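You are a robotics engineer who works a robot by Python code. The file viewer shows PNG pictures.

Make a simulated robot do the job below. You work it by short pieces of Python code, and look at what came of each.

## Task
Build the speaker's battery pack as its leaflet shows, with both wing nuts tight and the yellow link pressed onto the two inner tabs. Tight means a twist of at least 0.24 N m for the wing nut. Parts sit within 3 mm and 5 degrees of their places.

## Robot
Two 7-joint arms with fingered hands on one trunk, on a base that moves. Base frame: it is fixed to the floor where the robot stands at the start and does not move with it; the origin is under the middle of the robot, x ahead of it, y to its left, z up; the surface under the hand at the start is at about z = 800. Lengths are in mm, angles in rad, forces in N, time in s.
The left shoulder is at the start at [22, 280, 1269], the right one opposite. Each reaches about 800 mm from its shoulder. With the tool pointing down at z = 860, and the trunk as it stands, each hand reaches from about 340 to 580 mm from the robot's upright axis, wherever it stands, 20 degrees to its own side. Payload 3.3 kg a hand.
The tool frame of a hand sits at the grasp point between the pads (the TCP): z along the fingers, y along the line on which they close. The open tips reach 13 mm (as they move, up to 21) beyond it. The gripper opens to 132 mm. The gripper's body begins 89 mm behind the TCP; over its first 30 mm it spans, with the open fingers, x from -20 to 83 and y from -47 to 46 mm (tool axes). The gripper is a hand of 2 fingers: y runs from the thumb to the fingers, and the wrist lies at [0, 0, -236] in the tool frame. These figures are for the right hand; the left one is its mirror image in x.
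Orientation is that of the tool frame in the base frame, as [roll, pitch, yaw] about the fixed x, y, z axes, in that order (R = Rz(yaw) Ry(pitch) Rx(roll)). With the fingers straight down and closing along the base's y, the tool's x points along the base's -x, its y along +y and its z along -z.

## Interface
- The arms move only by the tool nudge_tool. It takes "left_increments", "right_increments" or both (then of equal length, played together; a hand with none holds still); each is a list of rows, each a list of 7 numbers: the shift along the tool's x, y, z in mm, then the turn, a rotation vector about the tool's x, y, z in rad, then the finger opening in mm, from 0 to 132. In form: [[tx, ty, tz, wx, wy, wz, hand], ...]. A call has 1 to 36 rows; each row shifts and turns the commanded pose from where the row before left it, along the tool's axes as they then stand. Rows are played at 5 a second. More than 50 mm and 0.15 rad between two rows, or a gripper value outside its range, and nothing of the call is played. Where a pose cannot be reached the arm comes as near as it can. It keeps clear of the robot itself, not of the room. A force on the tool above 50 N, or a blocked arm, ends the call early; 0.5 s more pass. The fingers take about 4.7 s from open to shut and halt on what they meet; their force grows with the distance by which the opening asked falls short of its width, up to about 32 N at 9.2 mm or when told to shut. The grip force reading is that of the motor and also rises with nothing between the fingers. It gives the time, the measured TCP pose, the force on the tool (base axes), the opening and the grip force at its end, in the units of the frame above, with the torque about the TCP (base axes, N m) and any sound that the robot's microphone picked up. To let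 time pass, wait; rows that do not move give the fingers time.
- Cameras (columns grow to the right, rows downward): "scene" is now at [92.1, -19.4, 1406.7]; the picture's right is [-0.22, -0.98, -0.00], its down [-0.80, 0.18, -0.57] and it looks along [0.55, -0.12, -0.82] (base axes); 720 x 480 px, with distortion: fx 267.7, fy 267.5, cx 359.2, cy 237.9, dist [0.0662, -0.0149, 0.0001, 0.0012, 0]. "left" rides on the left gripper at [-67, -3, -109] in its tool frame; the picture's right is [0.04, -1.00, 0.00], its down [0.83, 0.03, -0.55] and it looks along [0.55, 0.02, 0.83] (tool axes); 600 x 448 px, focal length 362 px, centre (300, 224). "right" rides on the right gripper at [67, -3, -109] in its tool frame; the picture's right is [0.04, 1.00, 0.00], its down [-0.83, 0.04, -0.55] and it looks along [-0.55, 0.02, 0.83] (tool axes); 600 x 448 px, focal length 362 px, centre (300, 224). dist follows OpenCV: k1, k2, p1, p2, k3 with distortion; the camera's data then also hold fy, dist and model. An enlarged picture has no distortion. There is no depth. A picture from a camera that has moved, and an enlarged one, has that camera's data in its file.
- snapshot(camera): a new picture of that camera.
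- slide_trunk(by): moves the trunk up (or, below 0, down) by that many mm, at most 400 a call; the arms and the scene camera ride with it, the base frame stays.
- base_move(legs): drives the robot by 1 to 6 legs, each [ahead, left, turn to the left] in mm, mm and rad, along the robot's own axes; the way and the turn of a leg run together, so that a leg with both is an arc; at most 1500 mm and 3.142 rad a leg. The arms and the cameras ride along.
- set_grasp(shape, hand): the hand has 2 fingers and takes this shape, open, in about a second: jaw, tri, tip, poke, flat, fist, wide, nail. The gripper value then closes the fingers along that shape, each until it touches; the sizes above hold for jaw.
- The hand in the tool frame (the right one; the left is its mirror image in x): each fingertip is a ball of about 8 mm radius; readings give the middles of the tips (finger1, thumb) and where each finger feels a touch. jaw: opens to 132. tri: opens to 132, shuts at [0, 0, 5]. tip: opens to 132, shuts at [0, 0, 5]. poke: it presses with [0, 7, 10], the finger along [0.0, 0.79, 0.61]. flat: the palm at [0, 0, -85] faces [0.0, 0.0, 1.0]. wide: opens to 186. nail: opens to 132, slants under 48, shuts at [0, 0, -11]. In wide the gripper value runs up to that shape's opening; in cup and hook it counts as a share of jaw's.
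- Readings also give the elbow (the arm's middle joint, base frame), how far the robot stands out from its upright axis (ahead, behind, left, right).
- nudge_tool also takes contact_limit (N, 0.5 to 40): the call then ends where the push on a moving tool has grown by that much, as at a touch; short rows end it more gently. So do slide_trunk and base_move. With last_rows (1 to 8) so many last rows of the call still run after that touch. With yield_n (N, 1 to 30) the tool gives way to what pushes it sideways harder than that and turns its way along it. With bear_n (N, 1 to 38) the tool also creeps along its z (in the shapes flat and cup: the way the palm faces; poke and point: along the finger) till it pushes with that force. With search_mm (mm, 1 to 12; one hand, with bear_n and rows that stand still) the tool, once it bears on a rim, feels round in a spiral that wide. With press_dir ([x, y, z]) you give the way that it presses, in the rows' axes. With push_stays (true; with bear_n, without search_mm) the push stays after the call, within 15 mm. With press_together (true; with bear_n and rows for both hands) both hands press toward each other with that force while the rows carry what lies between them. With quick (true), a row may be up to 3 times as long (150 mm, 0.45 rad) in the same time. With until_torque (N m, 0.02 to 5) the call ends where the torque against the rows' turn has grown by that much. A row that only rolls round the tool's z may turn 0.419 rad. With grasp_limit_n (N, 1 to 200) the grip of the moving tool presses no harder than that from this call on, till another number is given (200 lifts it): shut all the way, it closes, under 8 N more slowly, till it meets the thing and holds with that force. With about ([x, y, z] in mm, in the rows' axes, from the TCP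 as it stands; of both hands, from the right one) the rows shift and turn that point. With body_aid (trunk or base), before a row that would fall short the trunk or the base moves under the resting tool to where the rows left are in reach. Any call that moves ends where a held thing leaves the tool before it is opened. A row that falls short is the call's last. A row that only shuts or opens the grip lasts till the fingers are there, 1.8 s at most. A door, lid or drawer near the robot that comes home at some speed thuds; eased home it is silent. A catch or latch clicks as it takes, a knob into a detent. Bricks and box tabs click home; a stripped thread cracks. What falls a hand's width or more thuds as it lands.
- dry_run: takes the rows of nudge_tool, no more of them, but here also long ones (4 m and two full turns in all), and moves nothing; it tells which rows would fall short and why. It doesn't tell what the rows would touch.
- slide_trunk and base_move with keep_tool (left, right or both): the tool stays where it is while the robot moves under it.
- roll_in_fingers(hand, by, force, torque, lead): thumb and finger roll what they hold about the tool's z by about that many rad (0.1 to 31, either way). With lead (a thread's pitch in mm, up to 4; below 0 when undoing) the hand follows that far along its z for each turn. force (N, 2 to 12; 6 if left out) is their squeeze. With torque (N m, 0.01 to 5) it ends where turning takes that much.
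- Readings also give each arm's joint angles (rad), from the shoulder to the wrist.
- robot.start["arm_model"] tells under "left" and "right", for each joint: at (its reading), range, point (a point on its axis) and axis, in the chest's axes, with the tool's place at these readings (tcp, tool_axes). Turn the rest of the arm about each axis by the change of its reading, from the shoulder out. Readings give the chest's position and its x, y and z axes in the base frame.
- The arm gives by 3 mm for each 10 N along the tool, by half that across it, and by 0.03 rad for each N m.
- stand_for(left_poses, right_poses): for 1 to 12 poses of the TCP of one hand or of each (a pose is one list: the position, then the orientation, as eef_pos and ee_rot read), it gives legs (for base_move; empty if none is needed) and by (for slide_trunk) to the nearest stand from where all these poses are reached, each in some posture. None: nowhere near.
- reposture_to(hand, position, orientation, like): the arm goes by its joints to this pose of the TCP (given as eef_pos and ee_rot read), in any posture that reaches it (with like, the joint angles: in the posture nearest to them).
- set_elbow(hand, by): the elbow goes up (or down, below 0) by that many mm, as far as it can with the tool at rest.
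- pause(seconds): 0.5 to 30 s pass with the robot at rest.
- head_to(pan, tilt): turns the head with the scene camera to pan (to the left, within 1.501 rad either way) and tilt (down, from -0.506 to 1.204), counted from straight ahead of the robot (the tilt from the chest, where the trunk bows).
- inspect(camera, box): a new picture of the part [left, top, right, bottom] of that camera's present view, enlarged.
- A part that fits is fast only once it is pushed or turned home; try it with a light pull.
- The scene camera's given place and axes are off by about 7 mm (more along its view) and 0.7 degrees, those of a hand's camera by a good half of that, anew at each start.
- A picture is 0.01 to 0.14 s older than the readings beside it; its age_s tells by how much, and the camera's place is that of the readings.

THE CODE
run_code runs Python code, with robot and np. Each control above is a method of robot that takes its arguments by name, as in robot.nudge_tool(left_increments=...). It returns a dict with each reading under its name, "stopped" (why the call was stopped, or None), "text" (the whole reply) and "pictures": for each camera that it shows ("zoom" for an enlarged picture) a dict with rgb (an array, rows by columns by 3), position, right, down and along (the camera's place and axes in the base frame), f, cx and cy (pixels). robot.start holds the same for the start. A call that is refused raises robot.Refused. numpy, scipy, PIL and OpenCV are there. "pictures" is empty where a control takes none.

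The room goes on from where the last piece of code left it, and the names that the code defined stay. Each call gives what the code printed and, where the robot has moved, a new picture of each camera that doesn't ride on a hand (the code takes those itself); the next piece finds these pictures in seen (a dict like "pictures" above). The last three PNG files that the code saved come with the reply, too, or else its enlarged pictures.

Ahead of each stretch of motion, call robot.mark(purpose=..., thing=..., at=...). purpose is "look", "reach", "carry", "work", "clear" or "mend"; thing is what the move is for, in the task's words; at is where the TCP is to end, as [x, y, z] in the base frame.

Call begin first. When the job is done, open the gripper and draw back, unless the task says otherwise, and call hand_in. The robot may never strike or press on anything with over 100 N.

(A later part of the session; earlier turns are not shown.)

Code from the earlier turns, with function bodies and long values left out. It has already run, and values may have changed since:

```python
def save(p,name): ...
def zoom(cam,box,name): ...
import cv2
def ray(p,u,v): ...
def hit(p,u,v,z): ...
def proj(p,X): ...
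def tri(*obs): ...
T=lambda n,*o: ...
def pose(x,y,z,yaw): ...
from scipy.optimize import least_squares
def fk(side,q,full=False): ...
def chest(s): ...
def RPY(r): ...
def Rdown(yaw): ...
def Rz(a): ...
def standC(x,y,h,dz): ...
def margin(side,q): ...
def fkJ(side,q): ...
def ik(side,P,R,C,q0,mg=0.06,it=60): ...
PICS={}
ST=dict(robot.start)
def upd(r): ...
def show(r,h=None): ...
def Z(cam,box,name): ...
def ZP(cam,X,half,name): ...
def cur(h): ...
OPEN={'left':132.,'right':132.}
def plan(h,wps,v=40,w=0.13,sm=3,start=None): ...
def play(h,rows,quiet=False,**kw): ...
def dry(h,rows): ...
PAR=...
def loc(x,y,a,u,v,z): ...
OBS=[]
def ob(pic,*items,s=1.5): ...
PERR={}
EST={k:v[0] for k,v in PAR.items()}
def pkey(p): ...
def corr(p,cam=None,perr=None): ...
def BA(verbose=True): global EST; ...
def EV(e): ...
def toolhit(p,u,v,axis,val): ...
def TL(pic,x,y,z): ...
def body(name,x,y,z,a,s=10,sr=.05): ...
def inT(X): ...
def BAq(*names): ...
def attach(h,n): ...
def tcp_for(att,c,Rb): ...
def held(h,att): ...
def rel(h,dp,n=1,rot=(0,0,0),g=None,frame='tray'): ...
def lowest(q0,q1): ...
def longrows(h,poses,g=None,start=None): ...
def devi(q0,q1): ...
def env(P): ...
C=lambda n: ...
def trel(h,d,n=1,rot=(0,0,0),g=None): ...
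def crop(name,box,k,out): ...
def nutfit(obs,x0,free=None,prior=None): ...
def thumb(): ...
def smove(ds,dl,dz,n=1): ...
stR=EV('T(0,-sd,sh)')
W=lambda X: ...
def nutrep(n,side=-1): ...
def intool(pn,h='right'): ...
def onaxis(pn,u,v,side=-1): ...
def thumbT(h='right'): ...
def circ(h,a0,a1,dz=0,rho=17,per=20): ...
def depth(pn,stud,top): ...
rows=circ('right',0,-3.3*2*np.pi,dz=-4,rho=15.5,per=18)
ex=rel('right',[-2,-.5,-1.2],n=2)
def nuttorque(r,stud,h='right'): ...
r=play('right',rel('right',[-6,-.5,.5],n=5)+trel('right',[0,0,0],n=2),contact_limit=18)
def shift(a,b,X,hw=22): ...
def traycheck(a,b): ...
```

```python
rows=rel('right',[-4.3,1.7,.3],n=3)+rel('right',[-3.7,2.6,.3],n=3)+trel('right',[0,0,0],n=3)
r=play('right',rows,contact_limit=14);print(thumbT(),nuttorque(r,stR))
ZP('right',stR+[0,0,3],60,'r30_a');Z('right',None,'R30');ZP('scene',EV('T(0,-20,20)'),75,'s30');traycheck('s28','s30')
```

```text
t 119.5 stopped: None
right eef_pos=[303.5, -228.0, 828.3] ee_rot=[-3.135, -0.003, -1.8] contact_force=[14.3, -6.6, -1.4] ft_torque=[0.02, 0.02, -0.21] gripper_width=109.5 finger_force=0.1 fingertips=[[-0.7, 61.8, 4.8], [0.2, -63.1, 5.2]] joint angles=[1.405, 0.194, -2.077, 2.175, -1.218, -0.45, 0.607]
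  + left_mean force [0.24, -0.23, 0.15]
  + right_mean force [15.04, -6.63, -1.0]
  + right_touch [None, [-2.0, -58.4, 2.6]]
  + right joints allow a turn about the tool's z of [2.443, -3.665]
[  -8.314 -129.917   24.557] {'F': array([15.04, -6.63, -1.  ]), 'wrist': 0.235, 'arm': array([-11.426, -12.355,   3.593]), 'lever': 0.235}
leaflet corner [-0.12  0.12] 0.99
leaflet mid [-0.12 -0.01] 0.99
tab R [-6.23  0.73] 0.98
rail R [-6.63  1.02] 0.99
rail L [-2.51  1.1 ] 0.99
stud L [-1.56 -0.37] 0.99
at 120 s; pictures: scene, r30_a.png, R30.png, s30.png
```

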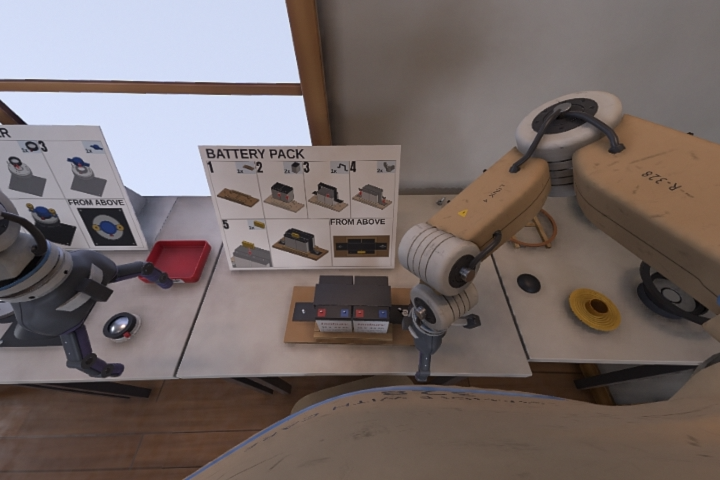

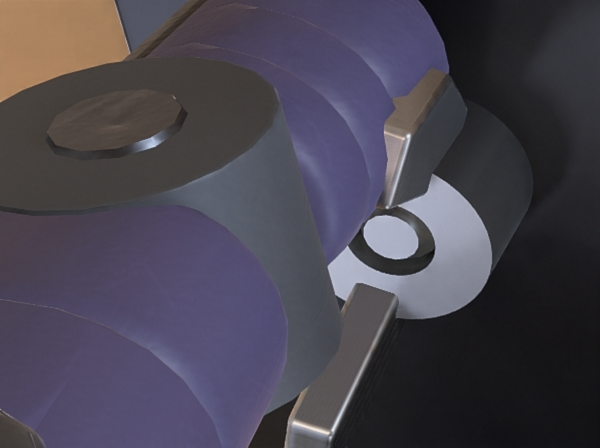

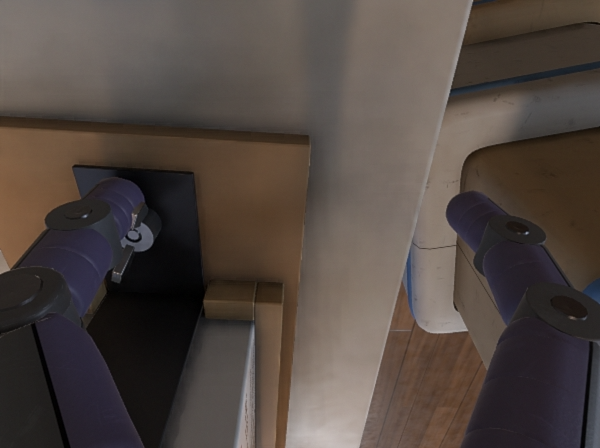

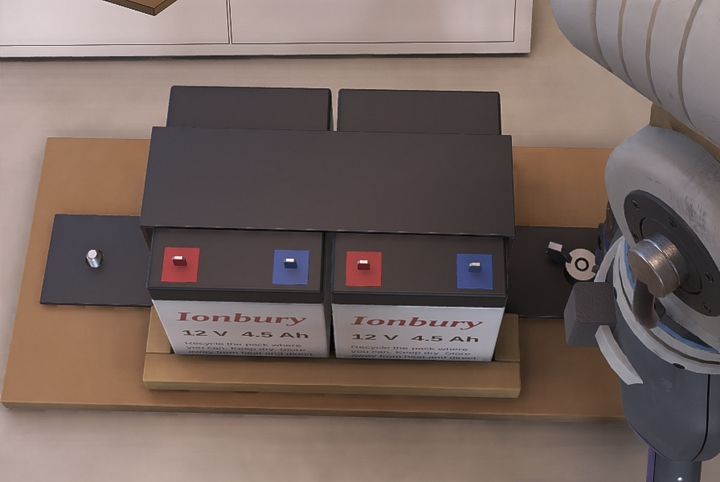

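```python
EST0=dict(EST);OBS0=list(OBS);PAR0=dict(PAR)
h4T=inT(EV("H('h4',0,0,0)"));h4a=EST['h4_a']-EST['ta']
newc=EV('T(-4.45,-.35,0)');EST['tx'],EST['ty']=newc[:2];EST['ta']-=.0255
_env3=env
def env(P):
    E=_env3(P)
    def SP(u,v,z):
        x=loc(h4T[0],h4T[1],h4a,u,v,z);return E['T'](x[0],x[1],z+h4T[2])
    E['SP']=SP;return E
def localfit(obs,extra={},tray=(1.5,1.5,.01)):
    pri={'tx':(EST['tx'],tray[0]),'ty':(EST['ty'],tray[1]),'ta':(EST['ta'],tray[2]),**extra};names=list(pri);n=len(names)
    keys=sorted({pkey(PICS[o[0]]) for o in obs});mu=np.r_[[pri[k][0] for k in names],np.zeros(6*len(keys))];sg=np.r_[[pri[k][1] for k in names],np.tile([.5,.5,.5,.0015,.0015,.0015],len(keys))]
    def un(y):
        x=mu+y*sg;return {**EST,**dict(zip(names,x[:n]))},{k:x[n+6*i:n+6*i+6] for i,k in enumerate(keys)}
    def f(y):
        P,pe=un(y);E=env(P)
        return np.r_[np.concatenate([(proj(corr(PICS[pn],None,pe),eval(e,E))[0]-(u,v))/s for pn,e,u,v,s in obs]),y]
    s=least_squares(f,np.zeros(len(mu)),loss='soft_l1',f_scale=2);P,pe=un(s.x);EST.update(P);PERR.update(pe)
    print({k:round(float(EST[k]),3) for k in names},'res',(s.fun[:2*len(obs)].reshape(-1,2)*np.array([o[4] for o in obs])[:,None]).round(1).tolist())
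stR=EV('T(0,-sd,sh)');P,R=cur('right')
robot.mark(purpose='work',thing='near wing nut',at=list(EV('T(0,-sd,11)')))
Rg=Rdown(EST['ta']-np.pi/2+.33);GC=np.array([0.,.4,0])
Pg=lambda z:EV(f'T(0,-sd,{z})')-Rg@GC
# the arm is sprung by about 2.5 mm toward +u: plan from the commanded pose
Pc=P+Rz(EST['ta'])@np.array([-2.4,.5,0])
rows,_=plan('right',[dict(p=Pc+Rz(EST['ta'])@np.array([11,-3,2]),v=6),dict(p=Pc+Rz(EST['ta'])@np.array([14,-3,22]),v=10),dict(p=Pg(50),R=Rg,g=50,n=8),dict(p=Pg(48),g=26,n=4)],sm=2,start=(Pc,R))
rows+=[[0,0,0,0,0,0,26.]]
r=play('right',rows)
if max(t[2] for t in r['right_fingertips'])<-7:
    rows,_=plan('right',[dict(p=Pg(19))],v=10,sm=1);r=play('right',rows,contact_limit=4)
Z('right',[215,150,385,277],'r31_a');Z('right',None,'R31');ZP('scene',EV('T(0,-40,20)'),75,'s31')
```

```text
t 124.5 stopped: None
right eef_pos=[363.6, -225.7, 848.0] ee_rot=[3.128, 0.005, -1.482] contact_force=[0.2, 0.8, -0.2] ft_torque=[0.0, -0.01, -0.03] gripper_width=25.2 finger_force=0.1 fingertips=[[0.3, 21.5, -10.8], [-0.5, -22.3, -10.6]] joint angles=[1.503, 0.262, -2.021, 2.009, -1.162, -0.253, 0.051]
  + right joints allow a turn about the tool's z of [2.967, -3.142]
t 126.3 stopped: None
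right eef_pos=[369.0, -226.0, 816.9] ee_rot=[3.128, 0.005, -1.482] contact_force=[-0.1, 1.0, 0.1] ft_torque=[0.01, 0.02, -0.01] gripper_width=25.3 finger_force=0.0 fingertips=[[0.3, 21.5, -10.8], [-0.5, -22.3, -10.6]] joint angles=[1.431, 0.26, -2.058, 1.906, -1.108, -0.295, -0.049]
  + right joints allow a turn about the tool's z of [3.142, -3.142]
at 126 s; pictures: scene, r31_a.png, R31.png, s31.png
```

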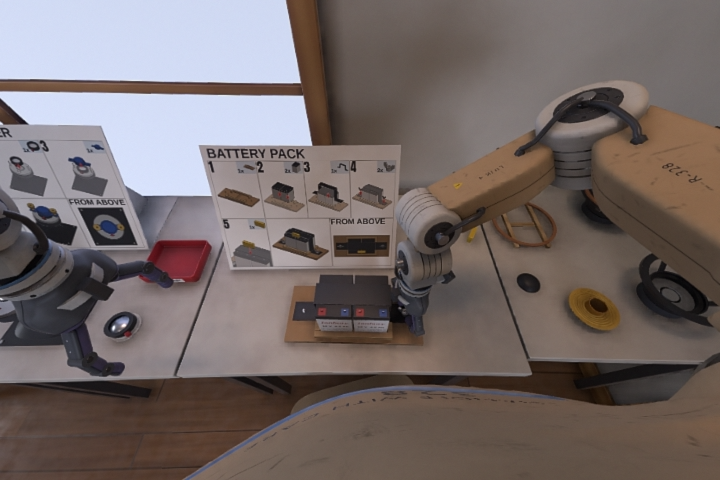

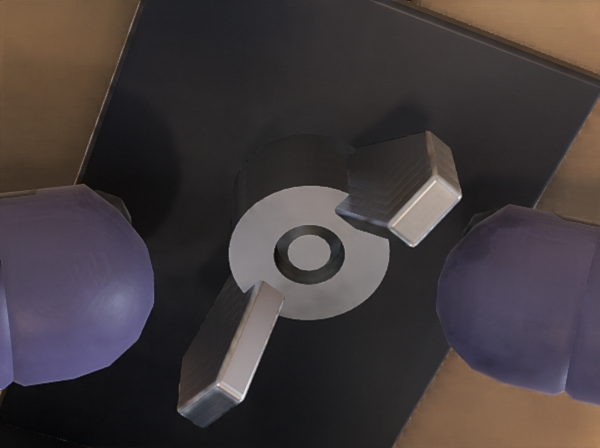

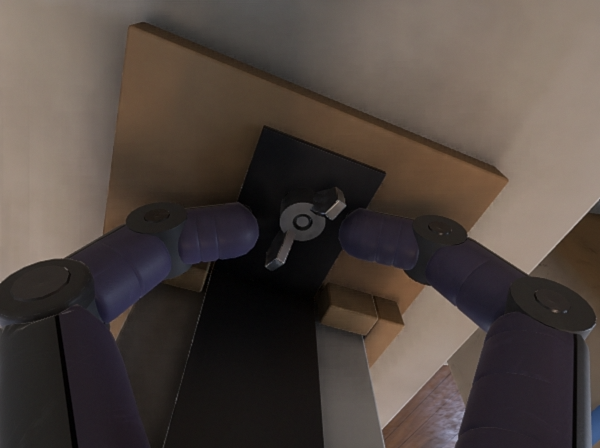

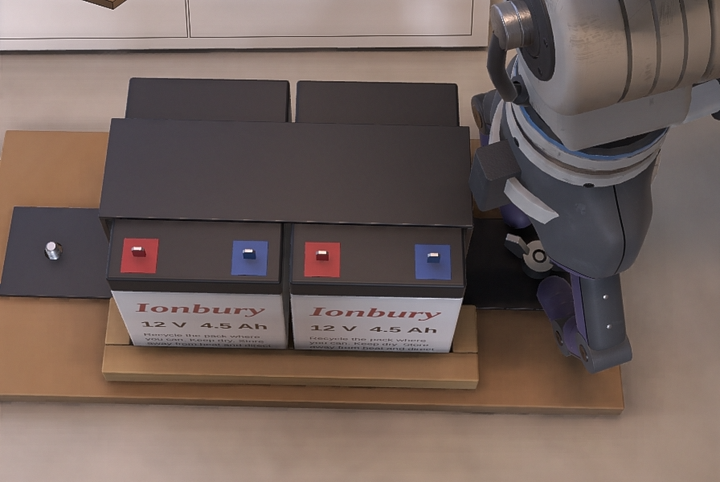

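```python
localfit([('r31_a','T(0,-sd,sh)',309,252,2),('R31','SP(SW,-SF,2)',265,128,.8),('R31','SP(-SW,-SF,2)',385,175.5,.8),('R31','T(-bw,-bl,bh)',508,180,1),('R31','T(bw,-bl,bh)',129,26,1),('s31','T(0,sd,sh)',51,246.5,1.2),('s31','T(0,-sd,sh)',539,256,1.2),('s31','PB(1,tu,tv,th)',138,249,1.2),('s31','PB(2,tu,-tv,th)',434.5,255,1.2)])
stR=EV('T(0,-sd,sh)');P,R=cur('right');dn=toolhit(PICS['r31_a'],309,252,2,P[2]-stR[2]);print(dn)
r=play('right',trel('right',[dn[0]-.2,dn[1]-.5,5],n=2),quiet=True)
r=play('right',trel('right',[0,0,0],n=3),bear_n=2.5)
Z('right',[215,150,385,277],'r32_a')
if r.get('right_touch') is not None:
    r=play('right',trel('right',[0,0,0],n=2,g=0),bear_n=3,grasp_limit_n=200)
Z('right',[215,150,385,277],'r32_b')
```

```text
{'tx': 395.655, 'ty': -116.504, 'ta': -0.252} res [[-0.9, -3.7], [-0.9, 0.4], [1.1, -0.7], [-0.1, 0.7], [0.6, 1.3], [0.2, -0.5], [0.8, 0.2], [-1.9, 0.1], [0.4, 0.3]]
[ 1.411  2.431 -5.61 ]
t 127.8 stopped: None
right eef_pos=[367.6, -227.5, 811.9] ee_rot=[3.13, 0.005, -1.482] contact_force=[0.4, 0.7, 1.7] ft_torque=[0.02, -0.03, 0.01] gripper_width=26.0 finger_force=0.0 fingertips=[[0.3, 21.5, -10.8], [-0.1, -20.9, -11.0]] joint angles=[1.415, 0.264, -2.066, 1.897, -1.096, -0.311, -0.061]
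  + left_mean force [0.33, -0.19, 0.25]
  + right_mean force [0.25, 0.14, 1.16]
  + right_touch [None, [0.3, -21.2, -3.4]]
  + right joints allow a turn about the tool's z of [3.142, -3.142]
t 130.0 stopped: None
right eef_pos=[367.0, -228.5, 809.7] ee_rot=[3.128, 0.005, -1.484] contact_force=[-0.6, -1.4, 4.7] ft_torque=[0.01, 0.03, -0.05] gripper_width=9.5 finger_force=32.1 fingertips=[[0.2, 11.6, -11.3], [-0.2, -14.2, -12.5]] joint angles=[1.414, 0.262, -2.066, 1.892, -1.096, -0.307, -0.063]
  + left_mean force [0.14, -0.17, 0.34]
  + right_mean force [-0.42, -1.88, 3.88]
  + right_touch [[1.6, 7.3, -5.4], [-1.5, -7.6, -7.6]]
  + right joints allow a turn about the tool's z of [3.142, -3.142]
at 130 s; pictures: scene, r32_a.png, r32_b.png
```

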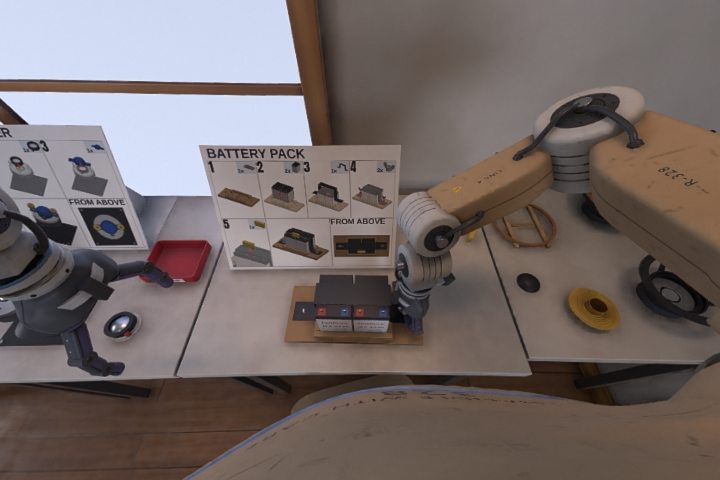

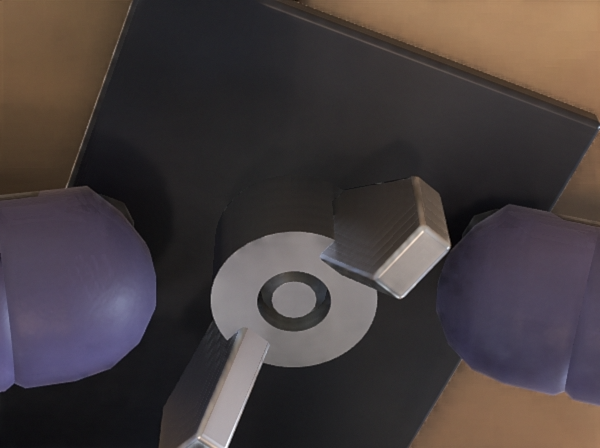

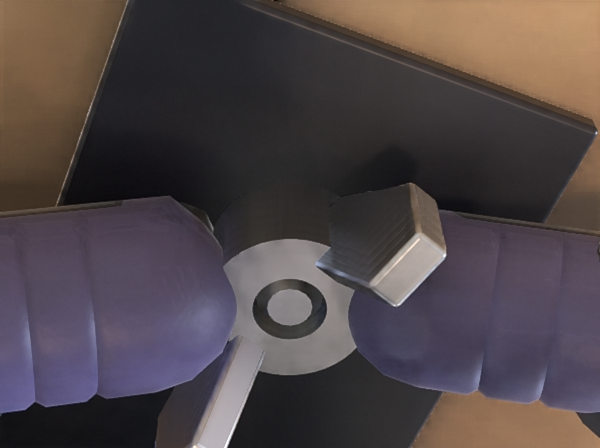

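```python
def wingaz(pn,uv,side=-1,stud=None):
    w=hit(C(pn),*uv,EST['zt']+EST['sh']+9.4);s=hit(C(pn),*stud,EST['zt']+EST['sh']);d_=Rz(-EST['ta'])@(w-s);return round(float(np.degrees(np.arctan2(d_[1],d_[0]))),1),round(float(np.hypot(*d_[:2])),1)
print(wingaz('r32_b',(410,270),stud=(289,307)))
P,R=cur('right');ab=[float(x) for x in toolhit(PICS['r32_b'],289,307,2,P[2]-stR[2])];print(ab)
r=play('right',trel('right',[0,0,0],n=14,rot=[0,0,.7]),about=ab,until_torque=0.40);print(nuttorque(r,stR))
Z('right',[215,150,385,277],'r33_b');Z('right',None,'R33');ZP('scene',EV('T(0,-40,20)'),75,'s33')
```

```text
(-111.7, 14.2)
[-0.3585381306575499, 0.13274807418577472, -12.810457527068024]
t 134.1 stopped: None
right eef_pos=[366.3, -229.4, 810.7] ee_rot=[3.131, -0.002, -2.169] contact_force=[-0.5, -3.6, 4.0] ft_torque=[0.08, 0.07, 0.21] gripper_width=8.5 finger_force=31.8 fingertips=[[0.2, 11.6, -11.3], [-0.2, -14.2, -12.5]] joint angles=[1.346, 0.297, -1.969, 1.892, -1.187, -0.351, 0.597]
  + right_touch [[-2.3, 6.9, -4.7], [-1.7, -9.1, -7.2]]
  + right joints allow a turn about the tool's z of [2.443, -3.84]
{'F': array([-0.5, -3.6,  4. ]), 'wrist': 0.212}
at 134 s; pictures: scene, r33_b.png, R33.png, s33.png
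```

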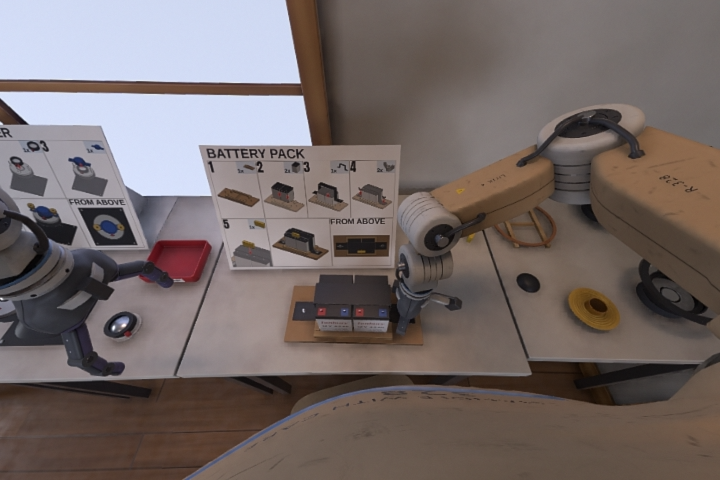

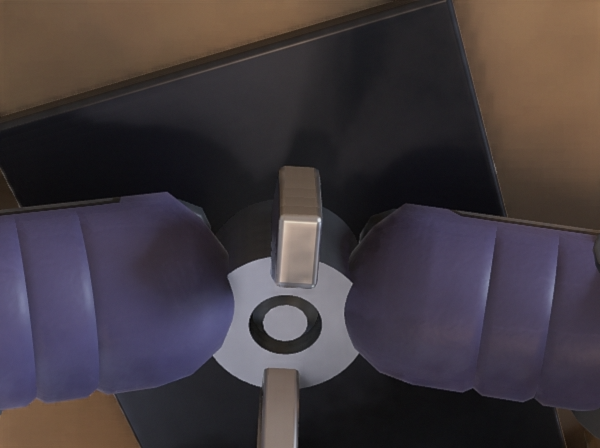

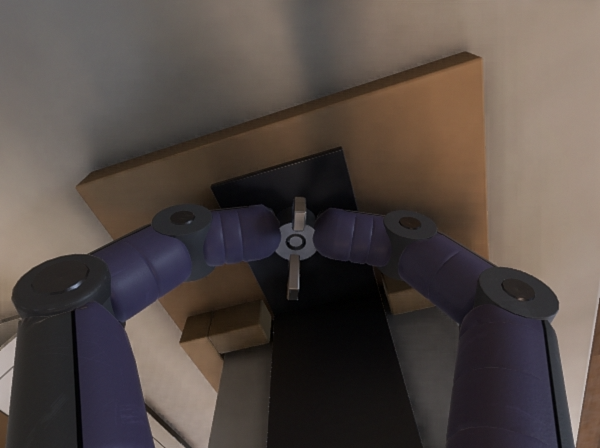

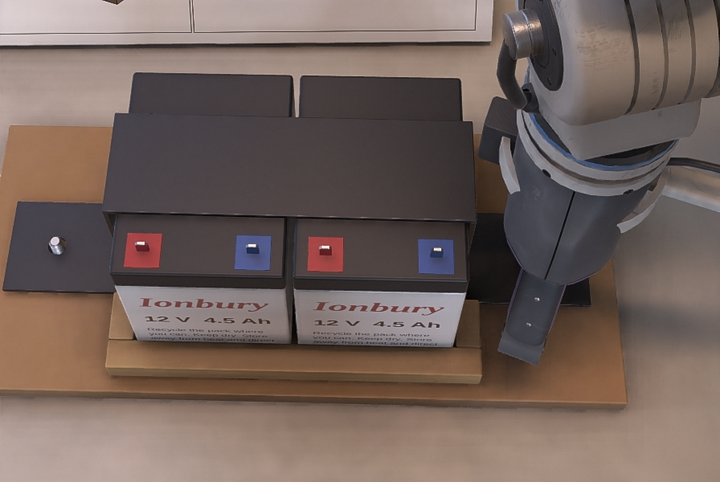

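```python
print(wingaz('r33_b',(296,254),stud=(285,323)))
robot.mark(purpose='mend',thing='near wing nut',at=list(EV('T(0,-sd,28)')))
r=play('right',[[0,0,0,0,0,0,28.]]+trel('right',[0,0,-26],n=2,g=36),quiet=True)
r=upd(robot.set_grasp(shape='tip',hand='right'));OPEN['right']=r['right_gripper_width']
Rg=Rdown(EST['ta']-np.pi/2+.36);GC=np.array([0.3,1.6,0])
rows,_=plan('right',[dict(p=Pg(34),R=Rg,g=24,n=13)],sm=2)
r=play('right',rows+[[0,0,0,0,0,0,24.]])
Z('right',[225,140,375,252],'r34_a');Z('right',None,'R34')
```

```text
(-111.3, 13.7)
t 141.0 stopped: None
right eef_pos=[369.4, -225.8, 831.5] ee_rot=[-3.136, -0.002, -1.465] contact_force=[-0.6, 0.0, 0.3] ft_torque=[-0.01, -0.01, 0.01] gripper_width=23.3 finger_force=0.1 fingertips=[[-0.1, 21.5, 6.1], [0.1, -21.3, 4.8]] joint angles=[1.431, 0.271, -1.993, 1.95, -1.19, -0.311, -0.021]
  + right joints allow a turn about the tool's z of [3.142, -3.142]
at 141 s; pictures: scene, r34_a.png, R34.png
```

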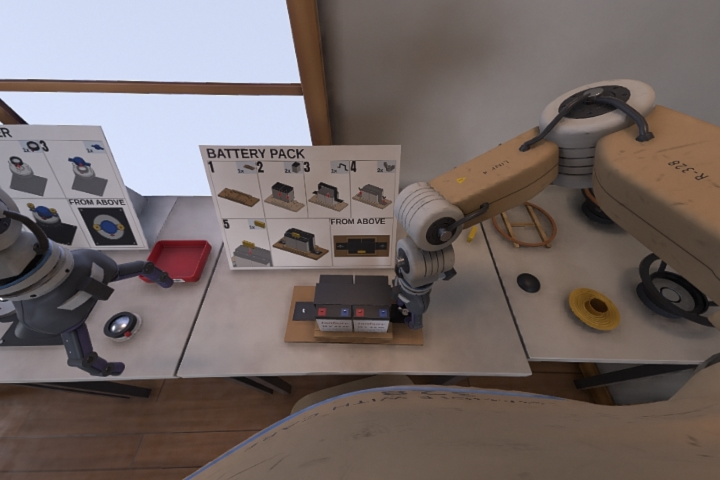

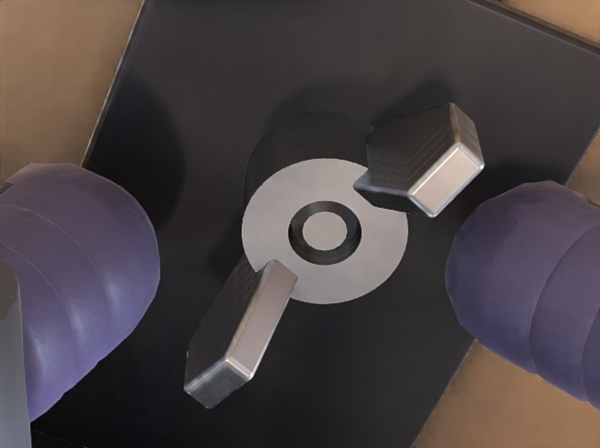

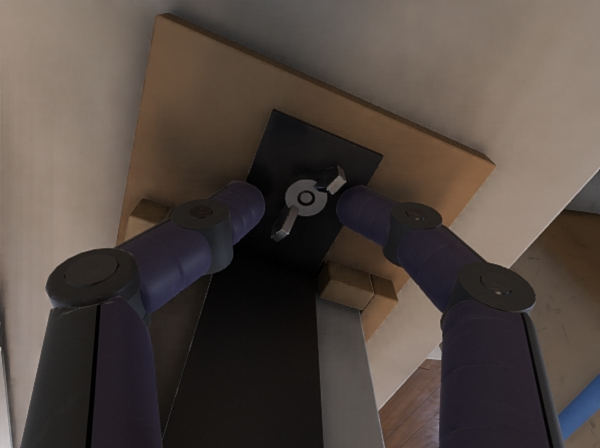

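```python
P,R=cur('right');dn=toolhit(PICS['r34_a'],324.5,230,2,P[2]-stR[2]);print(dn)
r=play('right',trel('right',[dn[0]-.5,1.7,3.5],n=2,rot=[0,0,.04]),quiet=True)
r=play('right',trel('right',[0,0,0],n=3),bear_n=10)
r=play('right',trel('right',[0,0,0],n=2,g=0),bear_n=10,grasp_limit_n=200)
Z('right',[225,140,375,252],'r35_a');Z('right',None,'R35')
```

```text
[3.075 2.59  8.99 ]
t 143.0 stopped: None
right eef_pos=[367.3, -226.2, 827.5] ee_rot=[-3.139, 0.002, -1.503] contact_force=[-2.1, -0.4, 8.1] ft_torque=[-0.05, 0.16, 0.0] gripper_width=24.7 finger_force=0.1 fingertips=[[-0.4, 20.6, 4.6], [-0.3, -20.4, 3.9]] joint angles=[1.417, 0.281, -1.993, 1.948, -1.183, -0.319, 0.0]
  + left_mean force [0.03, 0.08, -0.06]
  + right_mean force [-0.83, -0.95, 7.3]
  + right_touch [[0.3, 17.6, 13.0], None]
  + right joints allow a turn about the tool's z of [2.967, -3.142]
t 145.2 stopped: None
right eef_pos=[369.3, -225.4, 826.7] ee_rot=[-3.134, 0.002, -1.503] contact_force=[0.5, 3.4, 7.2] ft_torque=[0.02, 0.01, 0.02] gripper_width=11.0 finger_force=32.1 fingertips=[[-0.1, 13.5, 4.1], [-0.5, -10.1, 3.7]] joint angles=[1.415, 0.278, -1.993, 1.943, -1.18, -0.326, -0.003]
  + left_mean force [0.14, 0.55, 0.19]
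  + right_mean force [1.91, 2.35, 10.34]
  + right_touch [[1.2, 8.6, 5.0], [1.0, -6.2, 4.7]]
  + right joints allow a turn about the tool's z of [2.967, -3.142]
at 145 s; pictures: scene, r35_a.png, R35.png
```

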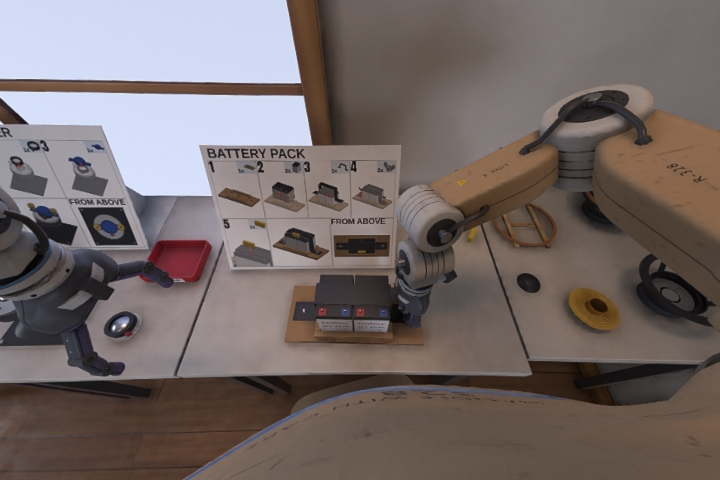

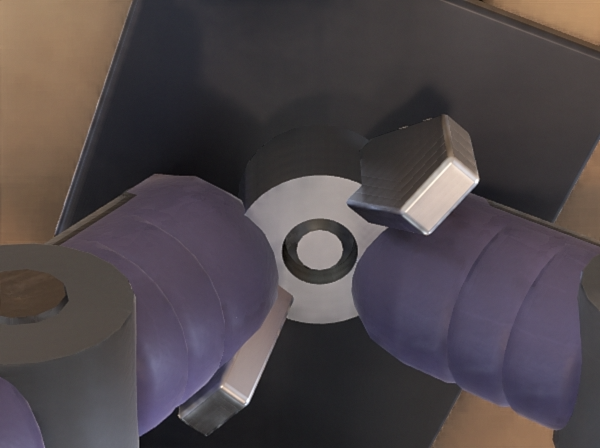

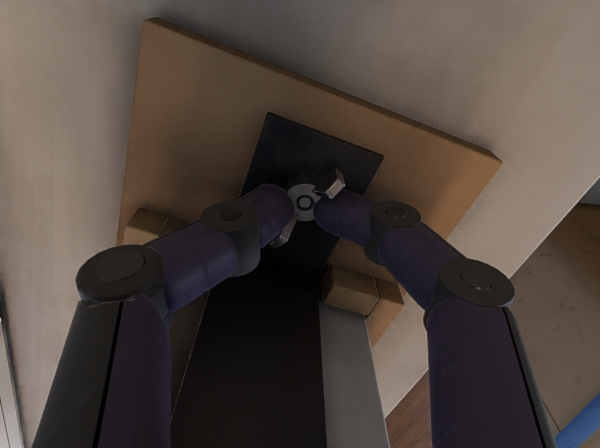

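```python
print(wingaz('r35_a',(441,198),stud=(319.5,250)))
robot.mark(purpose='work',thing='near wing nut',at=list(EV('T(0,-sd,28)')))
P,R=cur('right');ab=[float(x) for x in toolhit(PICS['r35_a'],319.5,250,2,P[2]-stR[2])];print(ab)
r=play('right',trel('right',[0,0,0],n=14,rot=[0,0,.77]),about=ab,until_torque=0.36);print(nuttorque(r,stR))
Z('right',[225,140,375,252],'r36_a');Z('right',None,'R36');ZP('scene',EV('T(0,-40,20)'),75,'s36')
```

```text
(-112.0, 13.9)
[3.5436732410595226, 2.166707616123345, 4.189542472931976]
t 148.9 stopped: None
right eef_pos=[375.1, -222.1, 826.7] ee_rot=[-3.141, 0.02, -2.27] contact_force=[11.9, 17.9, 1.8] ft_torque=[0.05, -0.01, 0.2] gripper_width=7.8 finger_force=32.1 fingertips=[[-0.2, 7.8, 2.8], [0.6, -5.2, 2.3]] joint angles=[1.344, 0.311, -1.895, 1.922, -1.251, -0.363, 0.717]
  + right_touch [[0.0, 4.0, 2.3], [3.8, -3.3, 2.0]]
  + right joints allow a turn about the tool's z of [2.269, -3.84]
{'F': array([11.9, 17.9,  1.8]), 'wrist': 0.276}
at 149 s; pictures: scene, r36_a.png, R36.png, s36.png
```

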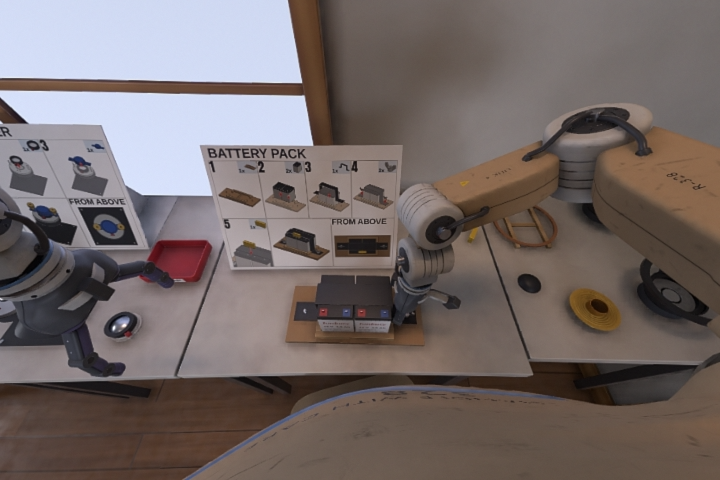

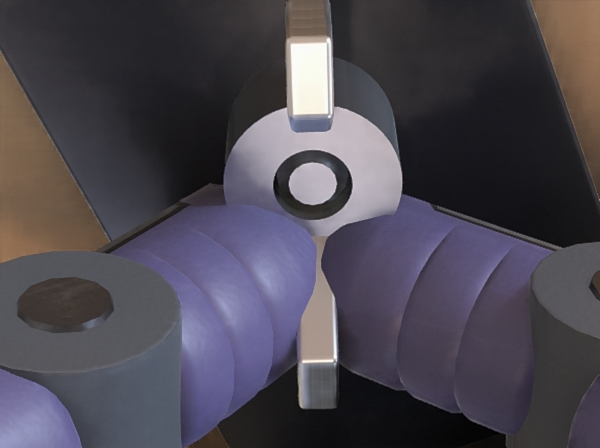

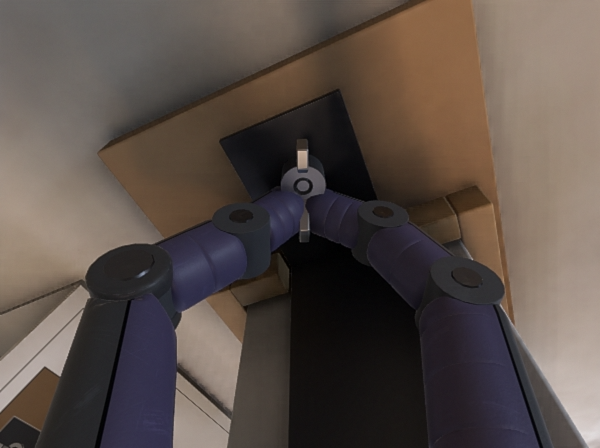

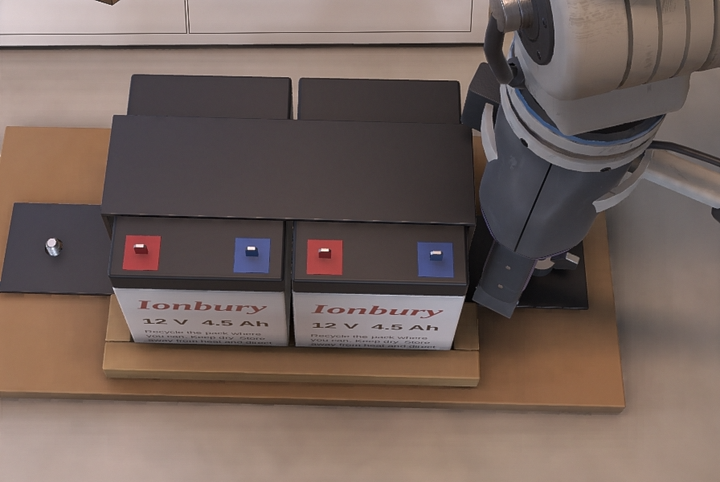

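```python
print(wingaz('r36_a',(311,78),stud=(313,183.5)))
robot.mark(purpose='mend',thing='near wing nut',at=list(EV('T(-14,-125,35)')))
r=play('right',[[0,0,-2,0,0,0,16.],[0,0,0,0,0,0,26.]]+trel('right',[16,4,-7],n=3,g=26))
Z('right',[200,150,400,300],'r37_a');Z('right',None,'R37');ZP('scene',EV('T(0,-40,20)'),75,'s37')
```

```text
(-111.8, 14.0)
t 150.9 stopped: None
right eef_pos=[357.7, -242.1, 833.1] ee_rot=[-3.138, 0.004, -2.273] contact_force=[0.1, -0.2, 0.1] ft_torque=[0.0, -0.03, 0.04] gripper_width=25.4 finger_force=0.0 fingertips=[[0.0, 23.9, 7.5], [0.3, -23.5, 4.4]] joint angles=[1.381, 0.34, -1.939, 2.023, -1.255, -0.365, 0.792]
  + right joints allow a turn about the tool's z of [2.269, -3.84]
at 151 s; pictures: scene, r37_a.png, R37.png, s37.png
```

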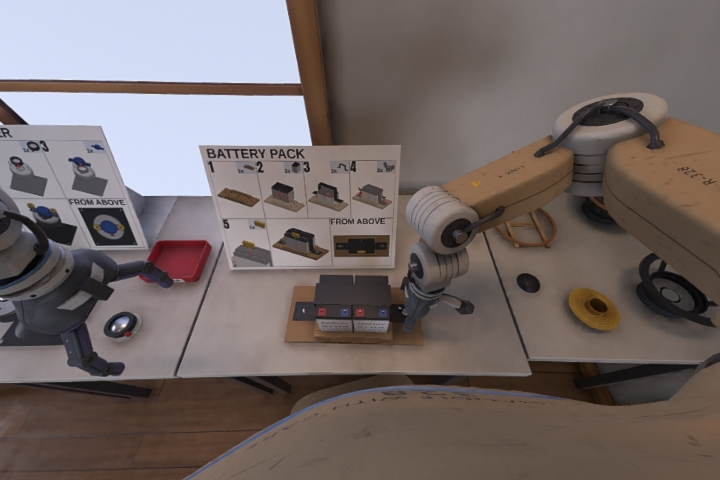

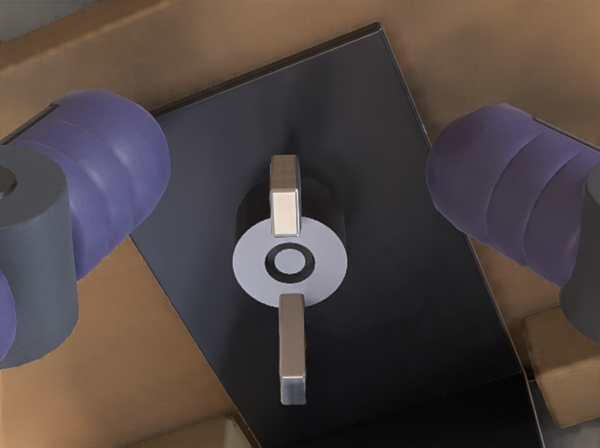

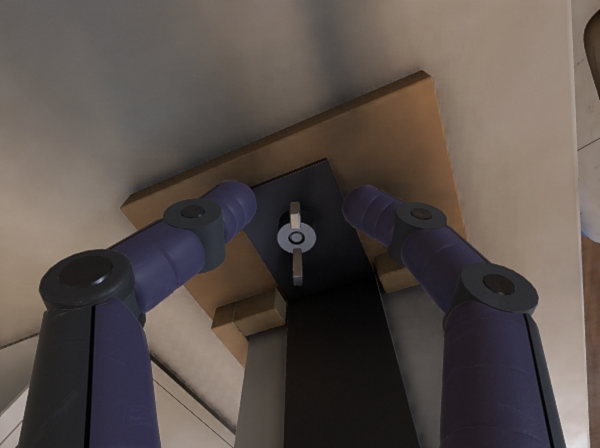

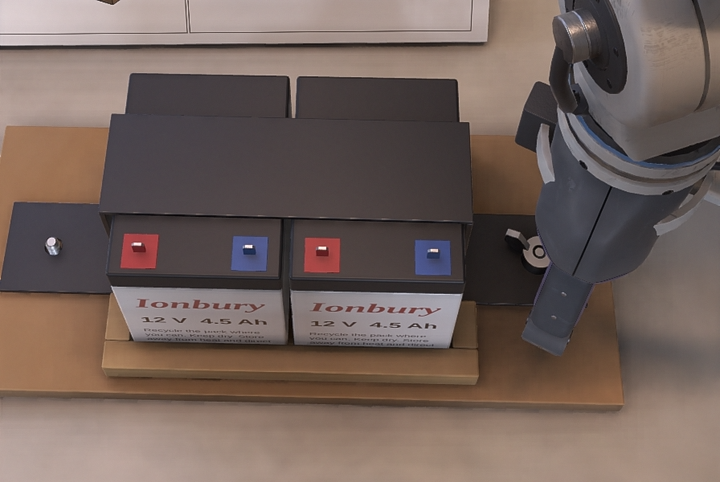

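```python
localfit([('r37_a','T(0,-sd,sh)',290,261,1.5),('R37','SP(-SW,-SF,2)',327,160.5,.8),('R37','T(-bw,-bl,bh)',431,76,1),('R37','T(bw,-bl,bh)',119,208,1),('s37','T(0,sd,sh)',52,241.5,1.2),('s37','T(0,-sd,sh)',539.5,251,1.2),('s37','PB(1,tu,tv,th)',138.5,244.5,1.2),('s37','PB(2,tu,-tv,th)',434.5,250.5,1.2)])
stR=EV('T(0,-sd,sh)');P,R=cur('right');sn=toolhit(PICS['r37_a'],290,261,2,P[2]-stR[2]);wg=toolhit(PICS['r37_a'],286,212,2,P[2]-stR[2]-9.4)
TH=toolhit(PICS['r37_a'],108,152,2,4.6);print(sn,wg,TH,wingaz('r37_a',(286,212),stud=(290,261)))
w_=(wg-sn)*[1,1,0];w_/=np.linalg.norm(w_);n_=np.array([-w_[1],w_[0],0])
goal=sn+14.3*w_-9.5*n_+[0,0,-6.5];print(goal-TH)
def tdir(deg): a=np.radians(deg);return n_*np.cos(a)-w_*np.sin(a)
robot.mark(purpose='work',thing='near wing nut',at=list(EV('T(-24,-122,32)')))
rows=trel('right',goal-TH,n=2)+trel('right',6*tdir(0)+[0,0,1.2],n=3)+trel('right',7.5*tdir(15)+[0,0,3.3],n=5)+trel('right',[0,0,0],n=3)
r=play('right',rows);print(nuttorque(r,stR))
ZP('right',stR+[0,0,3],70,'r38_a');Z('right',None,'R38');ZP('scene',EV('T(0,-40,20)'),75,'s38');traycheck('s37','s38')
```

```text
{'tx': 395.263, 'ty': -117.143, 'ta': -0.252} res [[-1.0, -0.8], [-0.1, -0.6], [0.5, 0.9], [0.7, 1.0], [-0.3, -0.1], [0.7, 0.3], [-1.7, -0.0], [1.0, 0.0]]
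[-16.022   2.044  10.59 ] [-2.255  1.093  1.19 ] [  3.164 -20.038   4.6  ] (-112.0, 13.9)
[-5.574 11.62  -0.51 ]
t 154.0 stopped: None
right eef_pos=[346.7, -226.3, 830.3] ee_rot=[-3.119, 0.002, -2.276] contact_force=[11.7, -14.2, 7.4] ft_torque=[-0.15, -0.21, -0.1] gripper_width=27.5 finger_force=0.0 fingertips=[[-0.3, 21.3, 5.8], [0.0, -25.1, 4.9]] joint angles=[1.415, 0.232, -2.009, 2.033, -1.225, -0.372, 0.913]
  + left_mean force [-0.12, -0.3, 0.0]
  + right_mean force [10.12, -11.12, 7.3]
  + right_touch [None, [-1.5, -21.1, 5.6]]
  + right joints allow a turn about the tool's z of [2.094, -4.014]
{'F': array([ 10.12, -11.12,   7.3 ]), 'wrist': 0.097, 'arm': array([ -0.128, -10.583,   2.671]), 'lever': 0.134}
leaflet corner [ 0.49 -0.13] 0.99
leaflet mid [ 0.49 -0.07] 0.99
tab R [-0.  0.] 0.99
rail R [-0.09  0.09] 0.88
rail L [ 0.17 -0.07] 0.99
stud L [ 0.29 -0.05] 0.99
at 154 s; pictures: scene, r38_a.png, R38.png, s38.png
```

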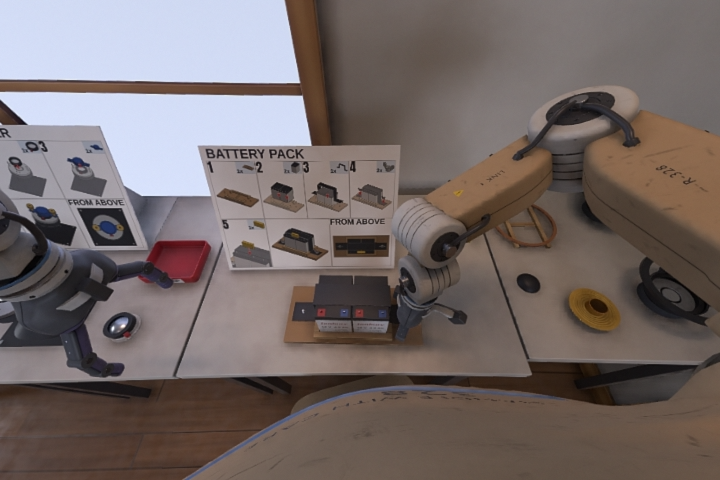

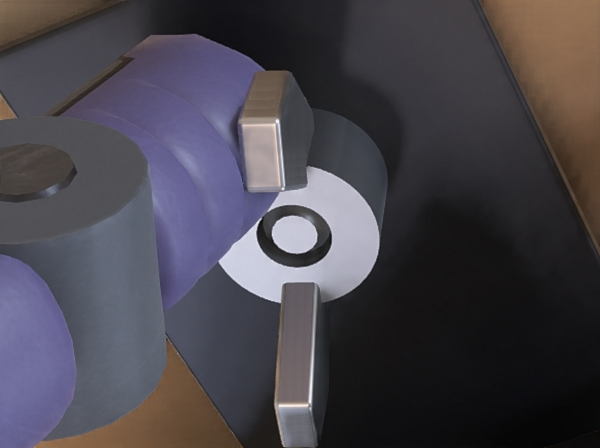

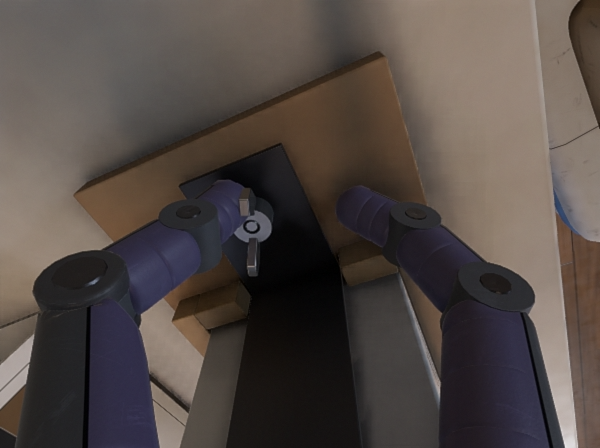

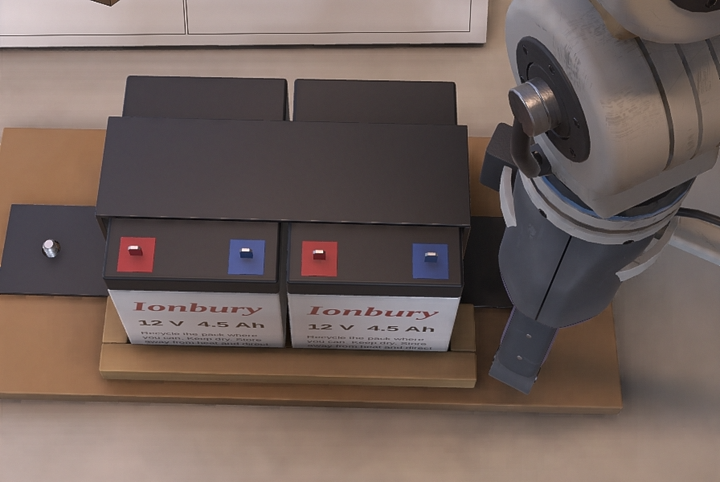

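```python
P,R=cur('right');sn=toolhit(PICS['r38_a'],294,235.5,2,(R.T@(stR-P))[2]);print(sn,wingaz('r38_a',(262,156),stud=(294,235.5)))
th=np.array([0.3,-23.1,4.9]);print('r',(th-sn)@w_,'n',(th-sn)@n_,'h',sn[2]-th[2]+9.5,'F tool',R.T@np.array(ST['right_contact_force']))
Ft=R.T@np.array(ST['right_contact_force']);dw=15-(th-sn)@w_+0.16*(Ft@w_);print(dw)
rows=trel('right',-10*n_+[0,0,-4]+dw*.3*w_,n=2)+trel('right',dw*.7*w_,n=1)+trel('right',4*n_+[0,0,.6],n=2)+trel('right',8*n_+[0,0,3.8],n=5)+trel('right',[0,0,0],n=4)
r=play('right',rows);print(nuttorque(r,stR));r2={k:v for k,v in r.items() if 'mean' not in k};print(nuttorque(r2,stR))
ZP('right',stR+[0,0,3],70,'r39_a');Z('right',None,'R39');ZP('scene',EV('T(0,-40,20)'),75,'s39');traycheck('s37','s39')
```

```text
[-12.245 -16.688   8.187] (-112.1, 14.1)
r 12.957502246331401 n -5.531982937557978 h 12.786915366131216 F tool [  3.214 -18.276  -6.995]
2.7570873477159314
t 157.3 stopped: None
right eef_pos=[347.3, -226.4, 830.2] ee_rot=[-3.117, 0.006, -2.274] contact_force=[17.3, -13.8, 6.5] ft_torque=[-0.08, -0.18, 0.03] gripper_width=26.5 finger_force=0.0 fingertips=[[-0.3, 21.3, 5.8], [-0.9, -24.4, 5.1]] joint angles=[1.41, 0.236, -2.009, 2.042, -1.23, -0.384, 0.918]
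  + left_mean force [0.2, -0.15, 0.14]
  + right_mean force [17.1, -12.68, 6.48]
  + right_touch [None, [0.1, -18.9, 4.9]]
  + right joints allow a turn about the tool's z of [2.094, -4.014]
{'F': array([ 17.1 , -12.68,   6.48]), 'wrist': 0.236, 'arm': array([ -2.183, -10.953,   3.255]), 'lever': 0.233}
{'F': array([ 17.3, -13.8,   6.5]), 'wrist': 0.257, 'arm': array([ -2.183, -10.953,   3.255]), 'lever': 0.241}
leaflet corner [ 0.49 -0.13] 0.99
leaflet mid [0.37 0.03] 0.99
tab R [-1.29  0.5 ] 0.99
rail R [-1.55  0.6 ] 0.92
rail L [-0.27  0.5 ] 0.99
stud L [-0.    0.19] 0.99
at 157 s; pictures: scene, r39_a.png, R39.png, s39.png
```

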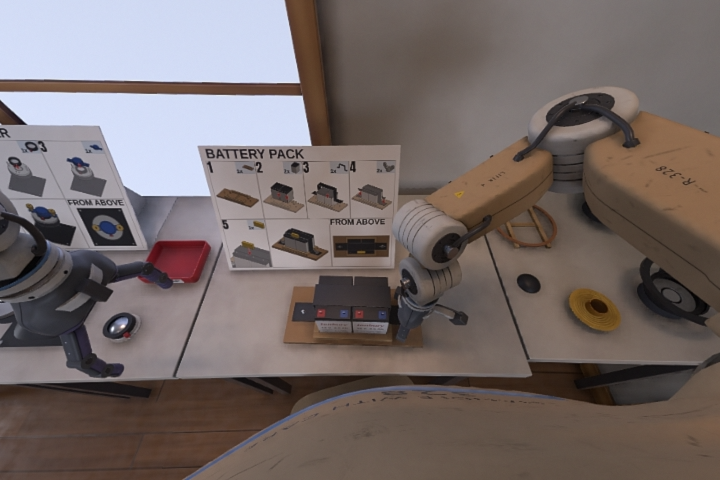

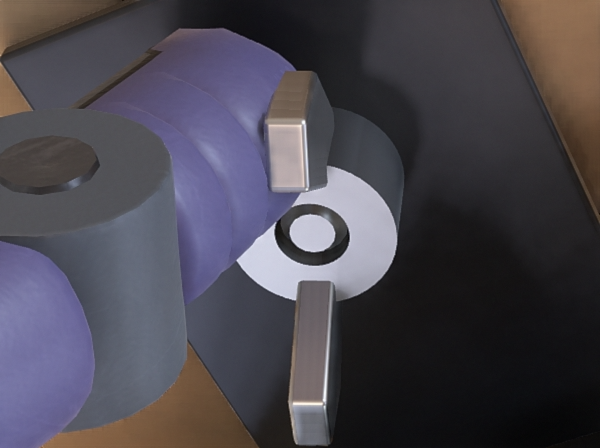

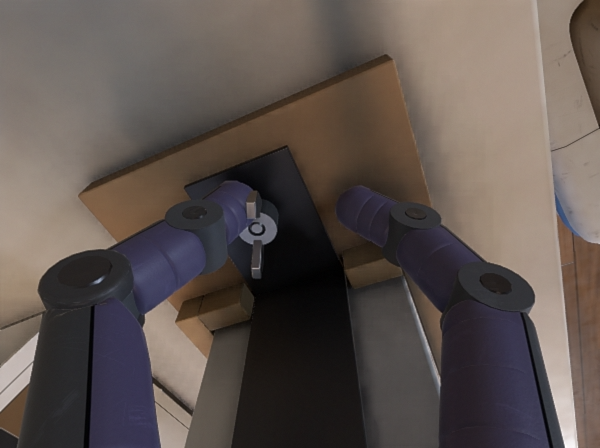

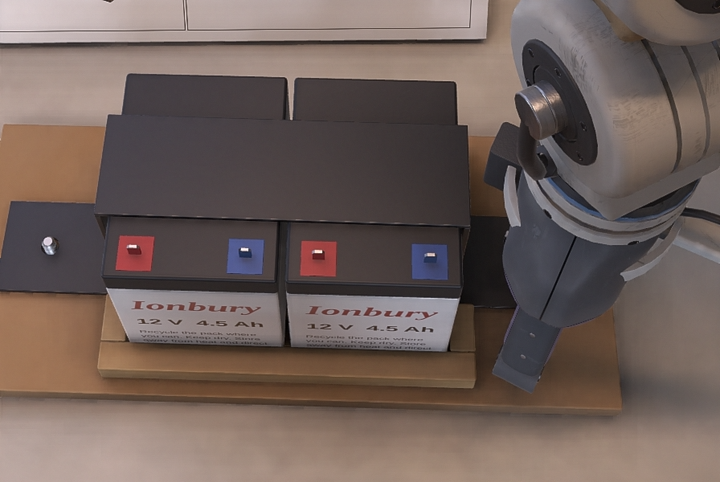

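```python
def camtorque(r,pn,stud):
    P,R=cur('right');sn=toolhit(PICS[pn],*stud,2,(R.T@(stR-P))[2]);F=R.T@np.array(r.get('right_mean force',r['right_contact_force']));tq=R.T@np.array(r['right_ft_torque'])
    tc=[t for t in r['right_touch'] if t is not None][0]
    print('stud in tool',sn,'F',F,'wrist',-(tq+np.cross(-sn,F)/1000)[2],'arm',np.array(tc)-sn,'lever',-np.cross(np.array(tc)-sn,F)[2]/1000)
camtorque(r,'r39_a',(312,233));print(wingaz('r39_a',(287,155),stud=(312,233)))
newc=EV('T(-1.3,.25,0)');EST['tx'],EST['ty']=newc[:2];EST['ta']-=.0075;stR=EV('T(0,-sd,sh)')
robot.mark(purpose='work',thing='battery pack (hold it down for the wing nut)',at=list(EV('T(0,48,130)')))
Rl=Rdown(EST['ta']-np.pi/2)
rows,_=plan('left',[dict(p=EV('T(0,70,175)'),R=Rl,g=30,n=8),dict(p=EV('T(0,48,150)'),g=14,v=15),dict(p=EV('T(0,48,134)'),v=8)])
t=robot.dry_run(left_increments=rows);print(t['text'])
if t['text'].startswith('every'):
    r=play('left',rows)
    r=play('left',trel('left',[0,0,0],n=4),bear_n=25,push_stays=True);show(r,'right')
ZP('scene',EV('T(0,-10,60)'),90,'s40')
```

```text
stud in tool [-11.427 -14.761   8.15 ] F [ -1.425 -21.396  -5.947] wrist 0.2532164552311475 arm [11.527 -4.139 -3.25 ] lever 0.25252305771198125
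(-113.7, 14.0)
every row is in reach
left fingertips at the last pose, as now bent (base frame): [[346.0, -53.0, 928.0], [467.0, -85.0, 928.0]]
t 161.5 stopped: None
left eef_pos=[404.7, -68.2, 933.3] ee_rot=[3.139, -0.004, -1.833] contact_force=[0.3, -0.1, -0.2] ft_torque=[0.0, -0.05, -0.02] gripper_width=13.6 finger_force=0.1 fingertips=[[0.4, 15.1, 4.4], [0.0, -15.1, 5.4]] joint angles=[1.789, -0.199, -1.958, 1.62, -1.129, 0.18, -0.012]
  + right_touch [None, [-0.9, -15.5, 4.6]]
  + left joints allow a turn about the tool's z of [1.222, -3.142]
t 162.8 stopped: None
left eef_pos=[409.3, -70.1, 925.5] ee_rot=[-3.131, -0.002, -1.832] contact_force=[5.5, -1.8, 15.6] ft_torque=[-0.01, -0.15, -0.02] gripper_width=13.0 finger_force=0.1 fingertips=[[0.8, 6.1, 1.3], [-0.4, -8.6, -0.6]] joint angles=[1.773, -0.206, -1.97, 1.604, -1.121, 0.159, -0.019]
  + left_mean force [1.15, 0.31, 15.84]
  + left_still pressing with 25
  + left_touch [None, [-1.1, -6.9, 7.7]]
  + right_mean force [12.3, -10.16, 4.72]
  + right_touch [None, [-1.1, -17.0, 5.1]]
  + left joints allow a turn about the tool's z of [1.222, -3.142]
t 162.8 stopped: None
right eef_pos=[344.2, -224.7, 830.5] ee_rot=[-3.126, 0.003, -2.274] contact_force=[10.8, -10.4, 4.7] ft_torque=[-0.12, -0.13, -0.03] gripper_width=25.5 finger_force=0.1 fingertips=[[-0.3, 21.3, 5.8], [0.1, -23.0, 5.9]] joint angles=[1.408, 0.23, -2.007, 2.042, -1.229, -0.379, 0.922]
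  + left_mean force [1.15, 0.31, 15.84]
  + left_still pressing with 25
  + left_touch [None, [-1.1, -6.9, 7.7]]
  + right_mean force [12.3, -10.16, 4.72]
  + right_touch [None, [-1.1, -17.0, 5.1]]
  + left joints allow a turn about the tool's z of [1.222, -3.142]
at 163 s; pictures: scene, s40.png
```

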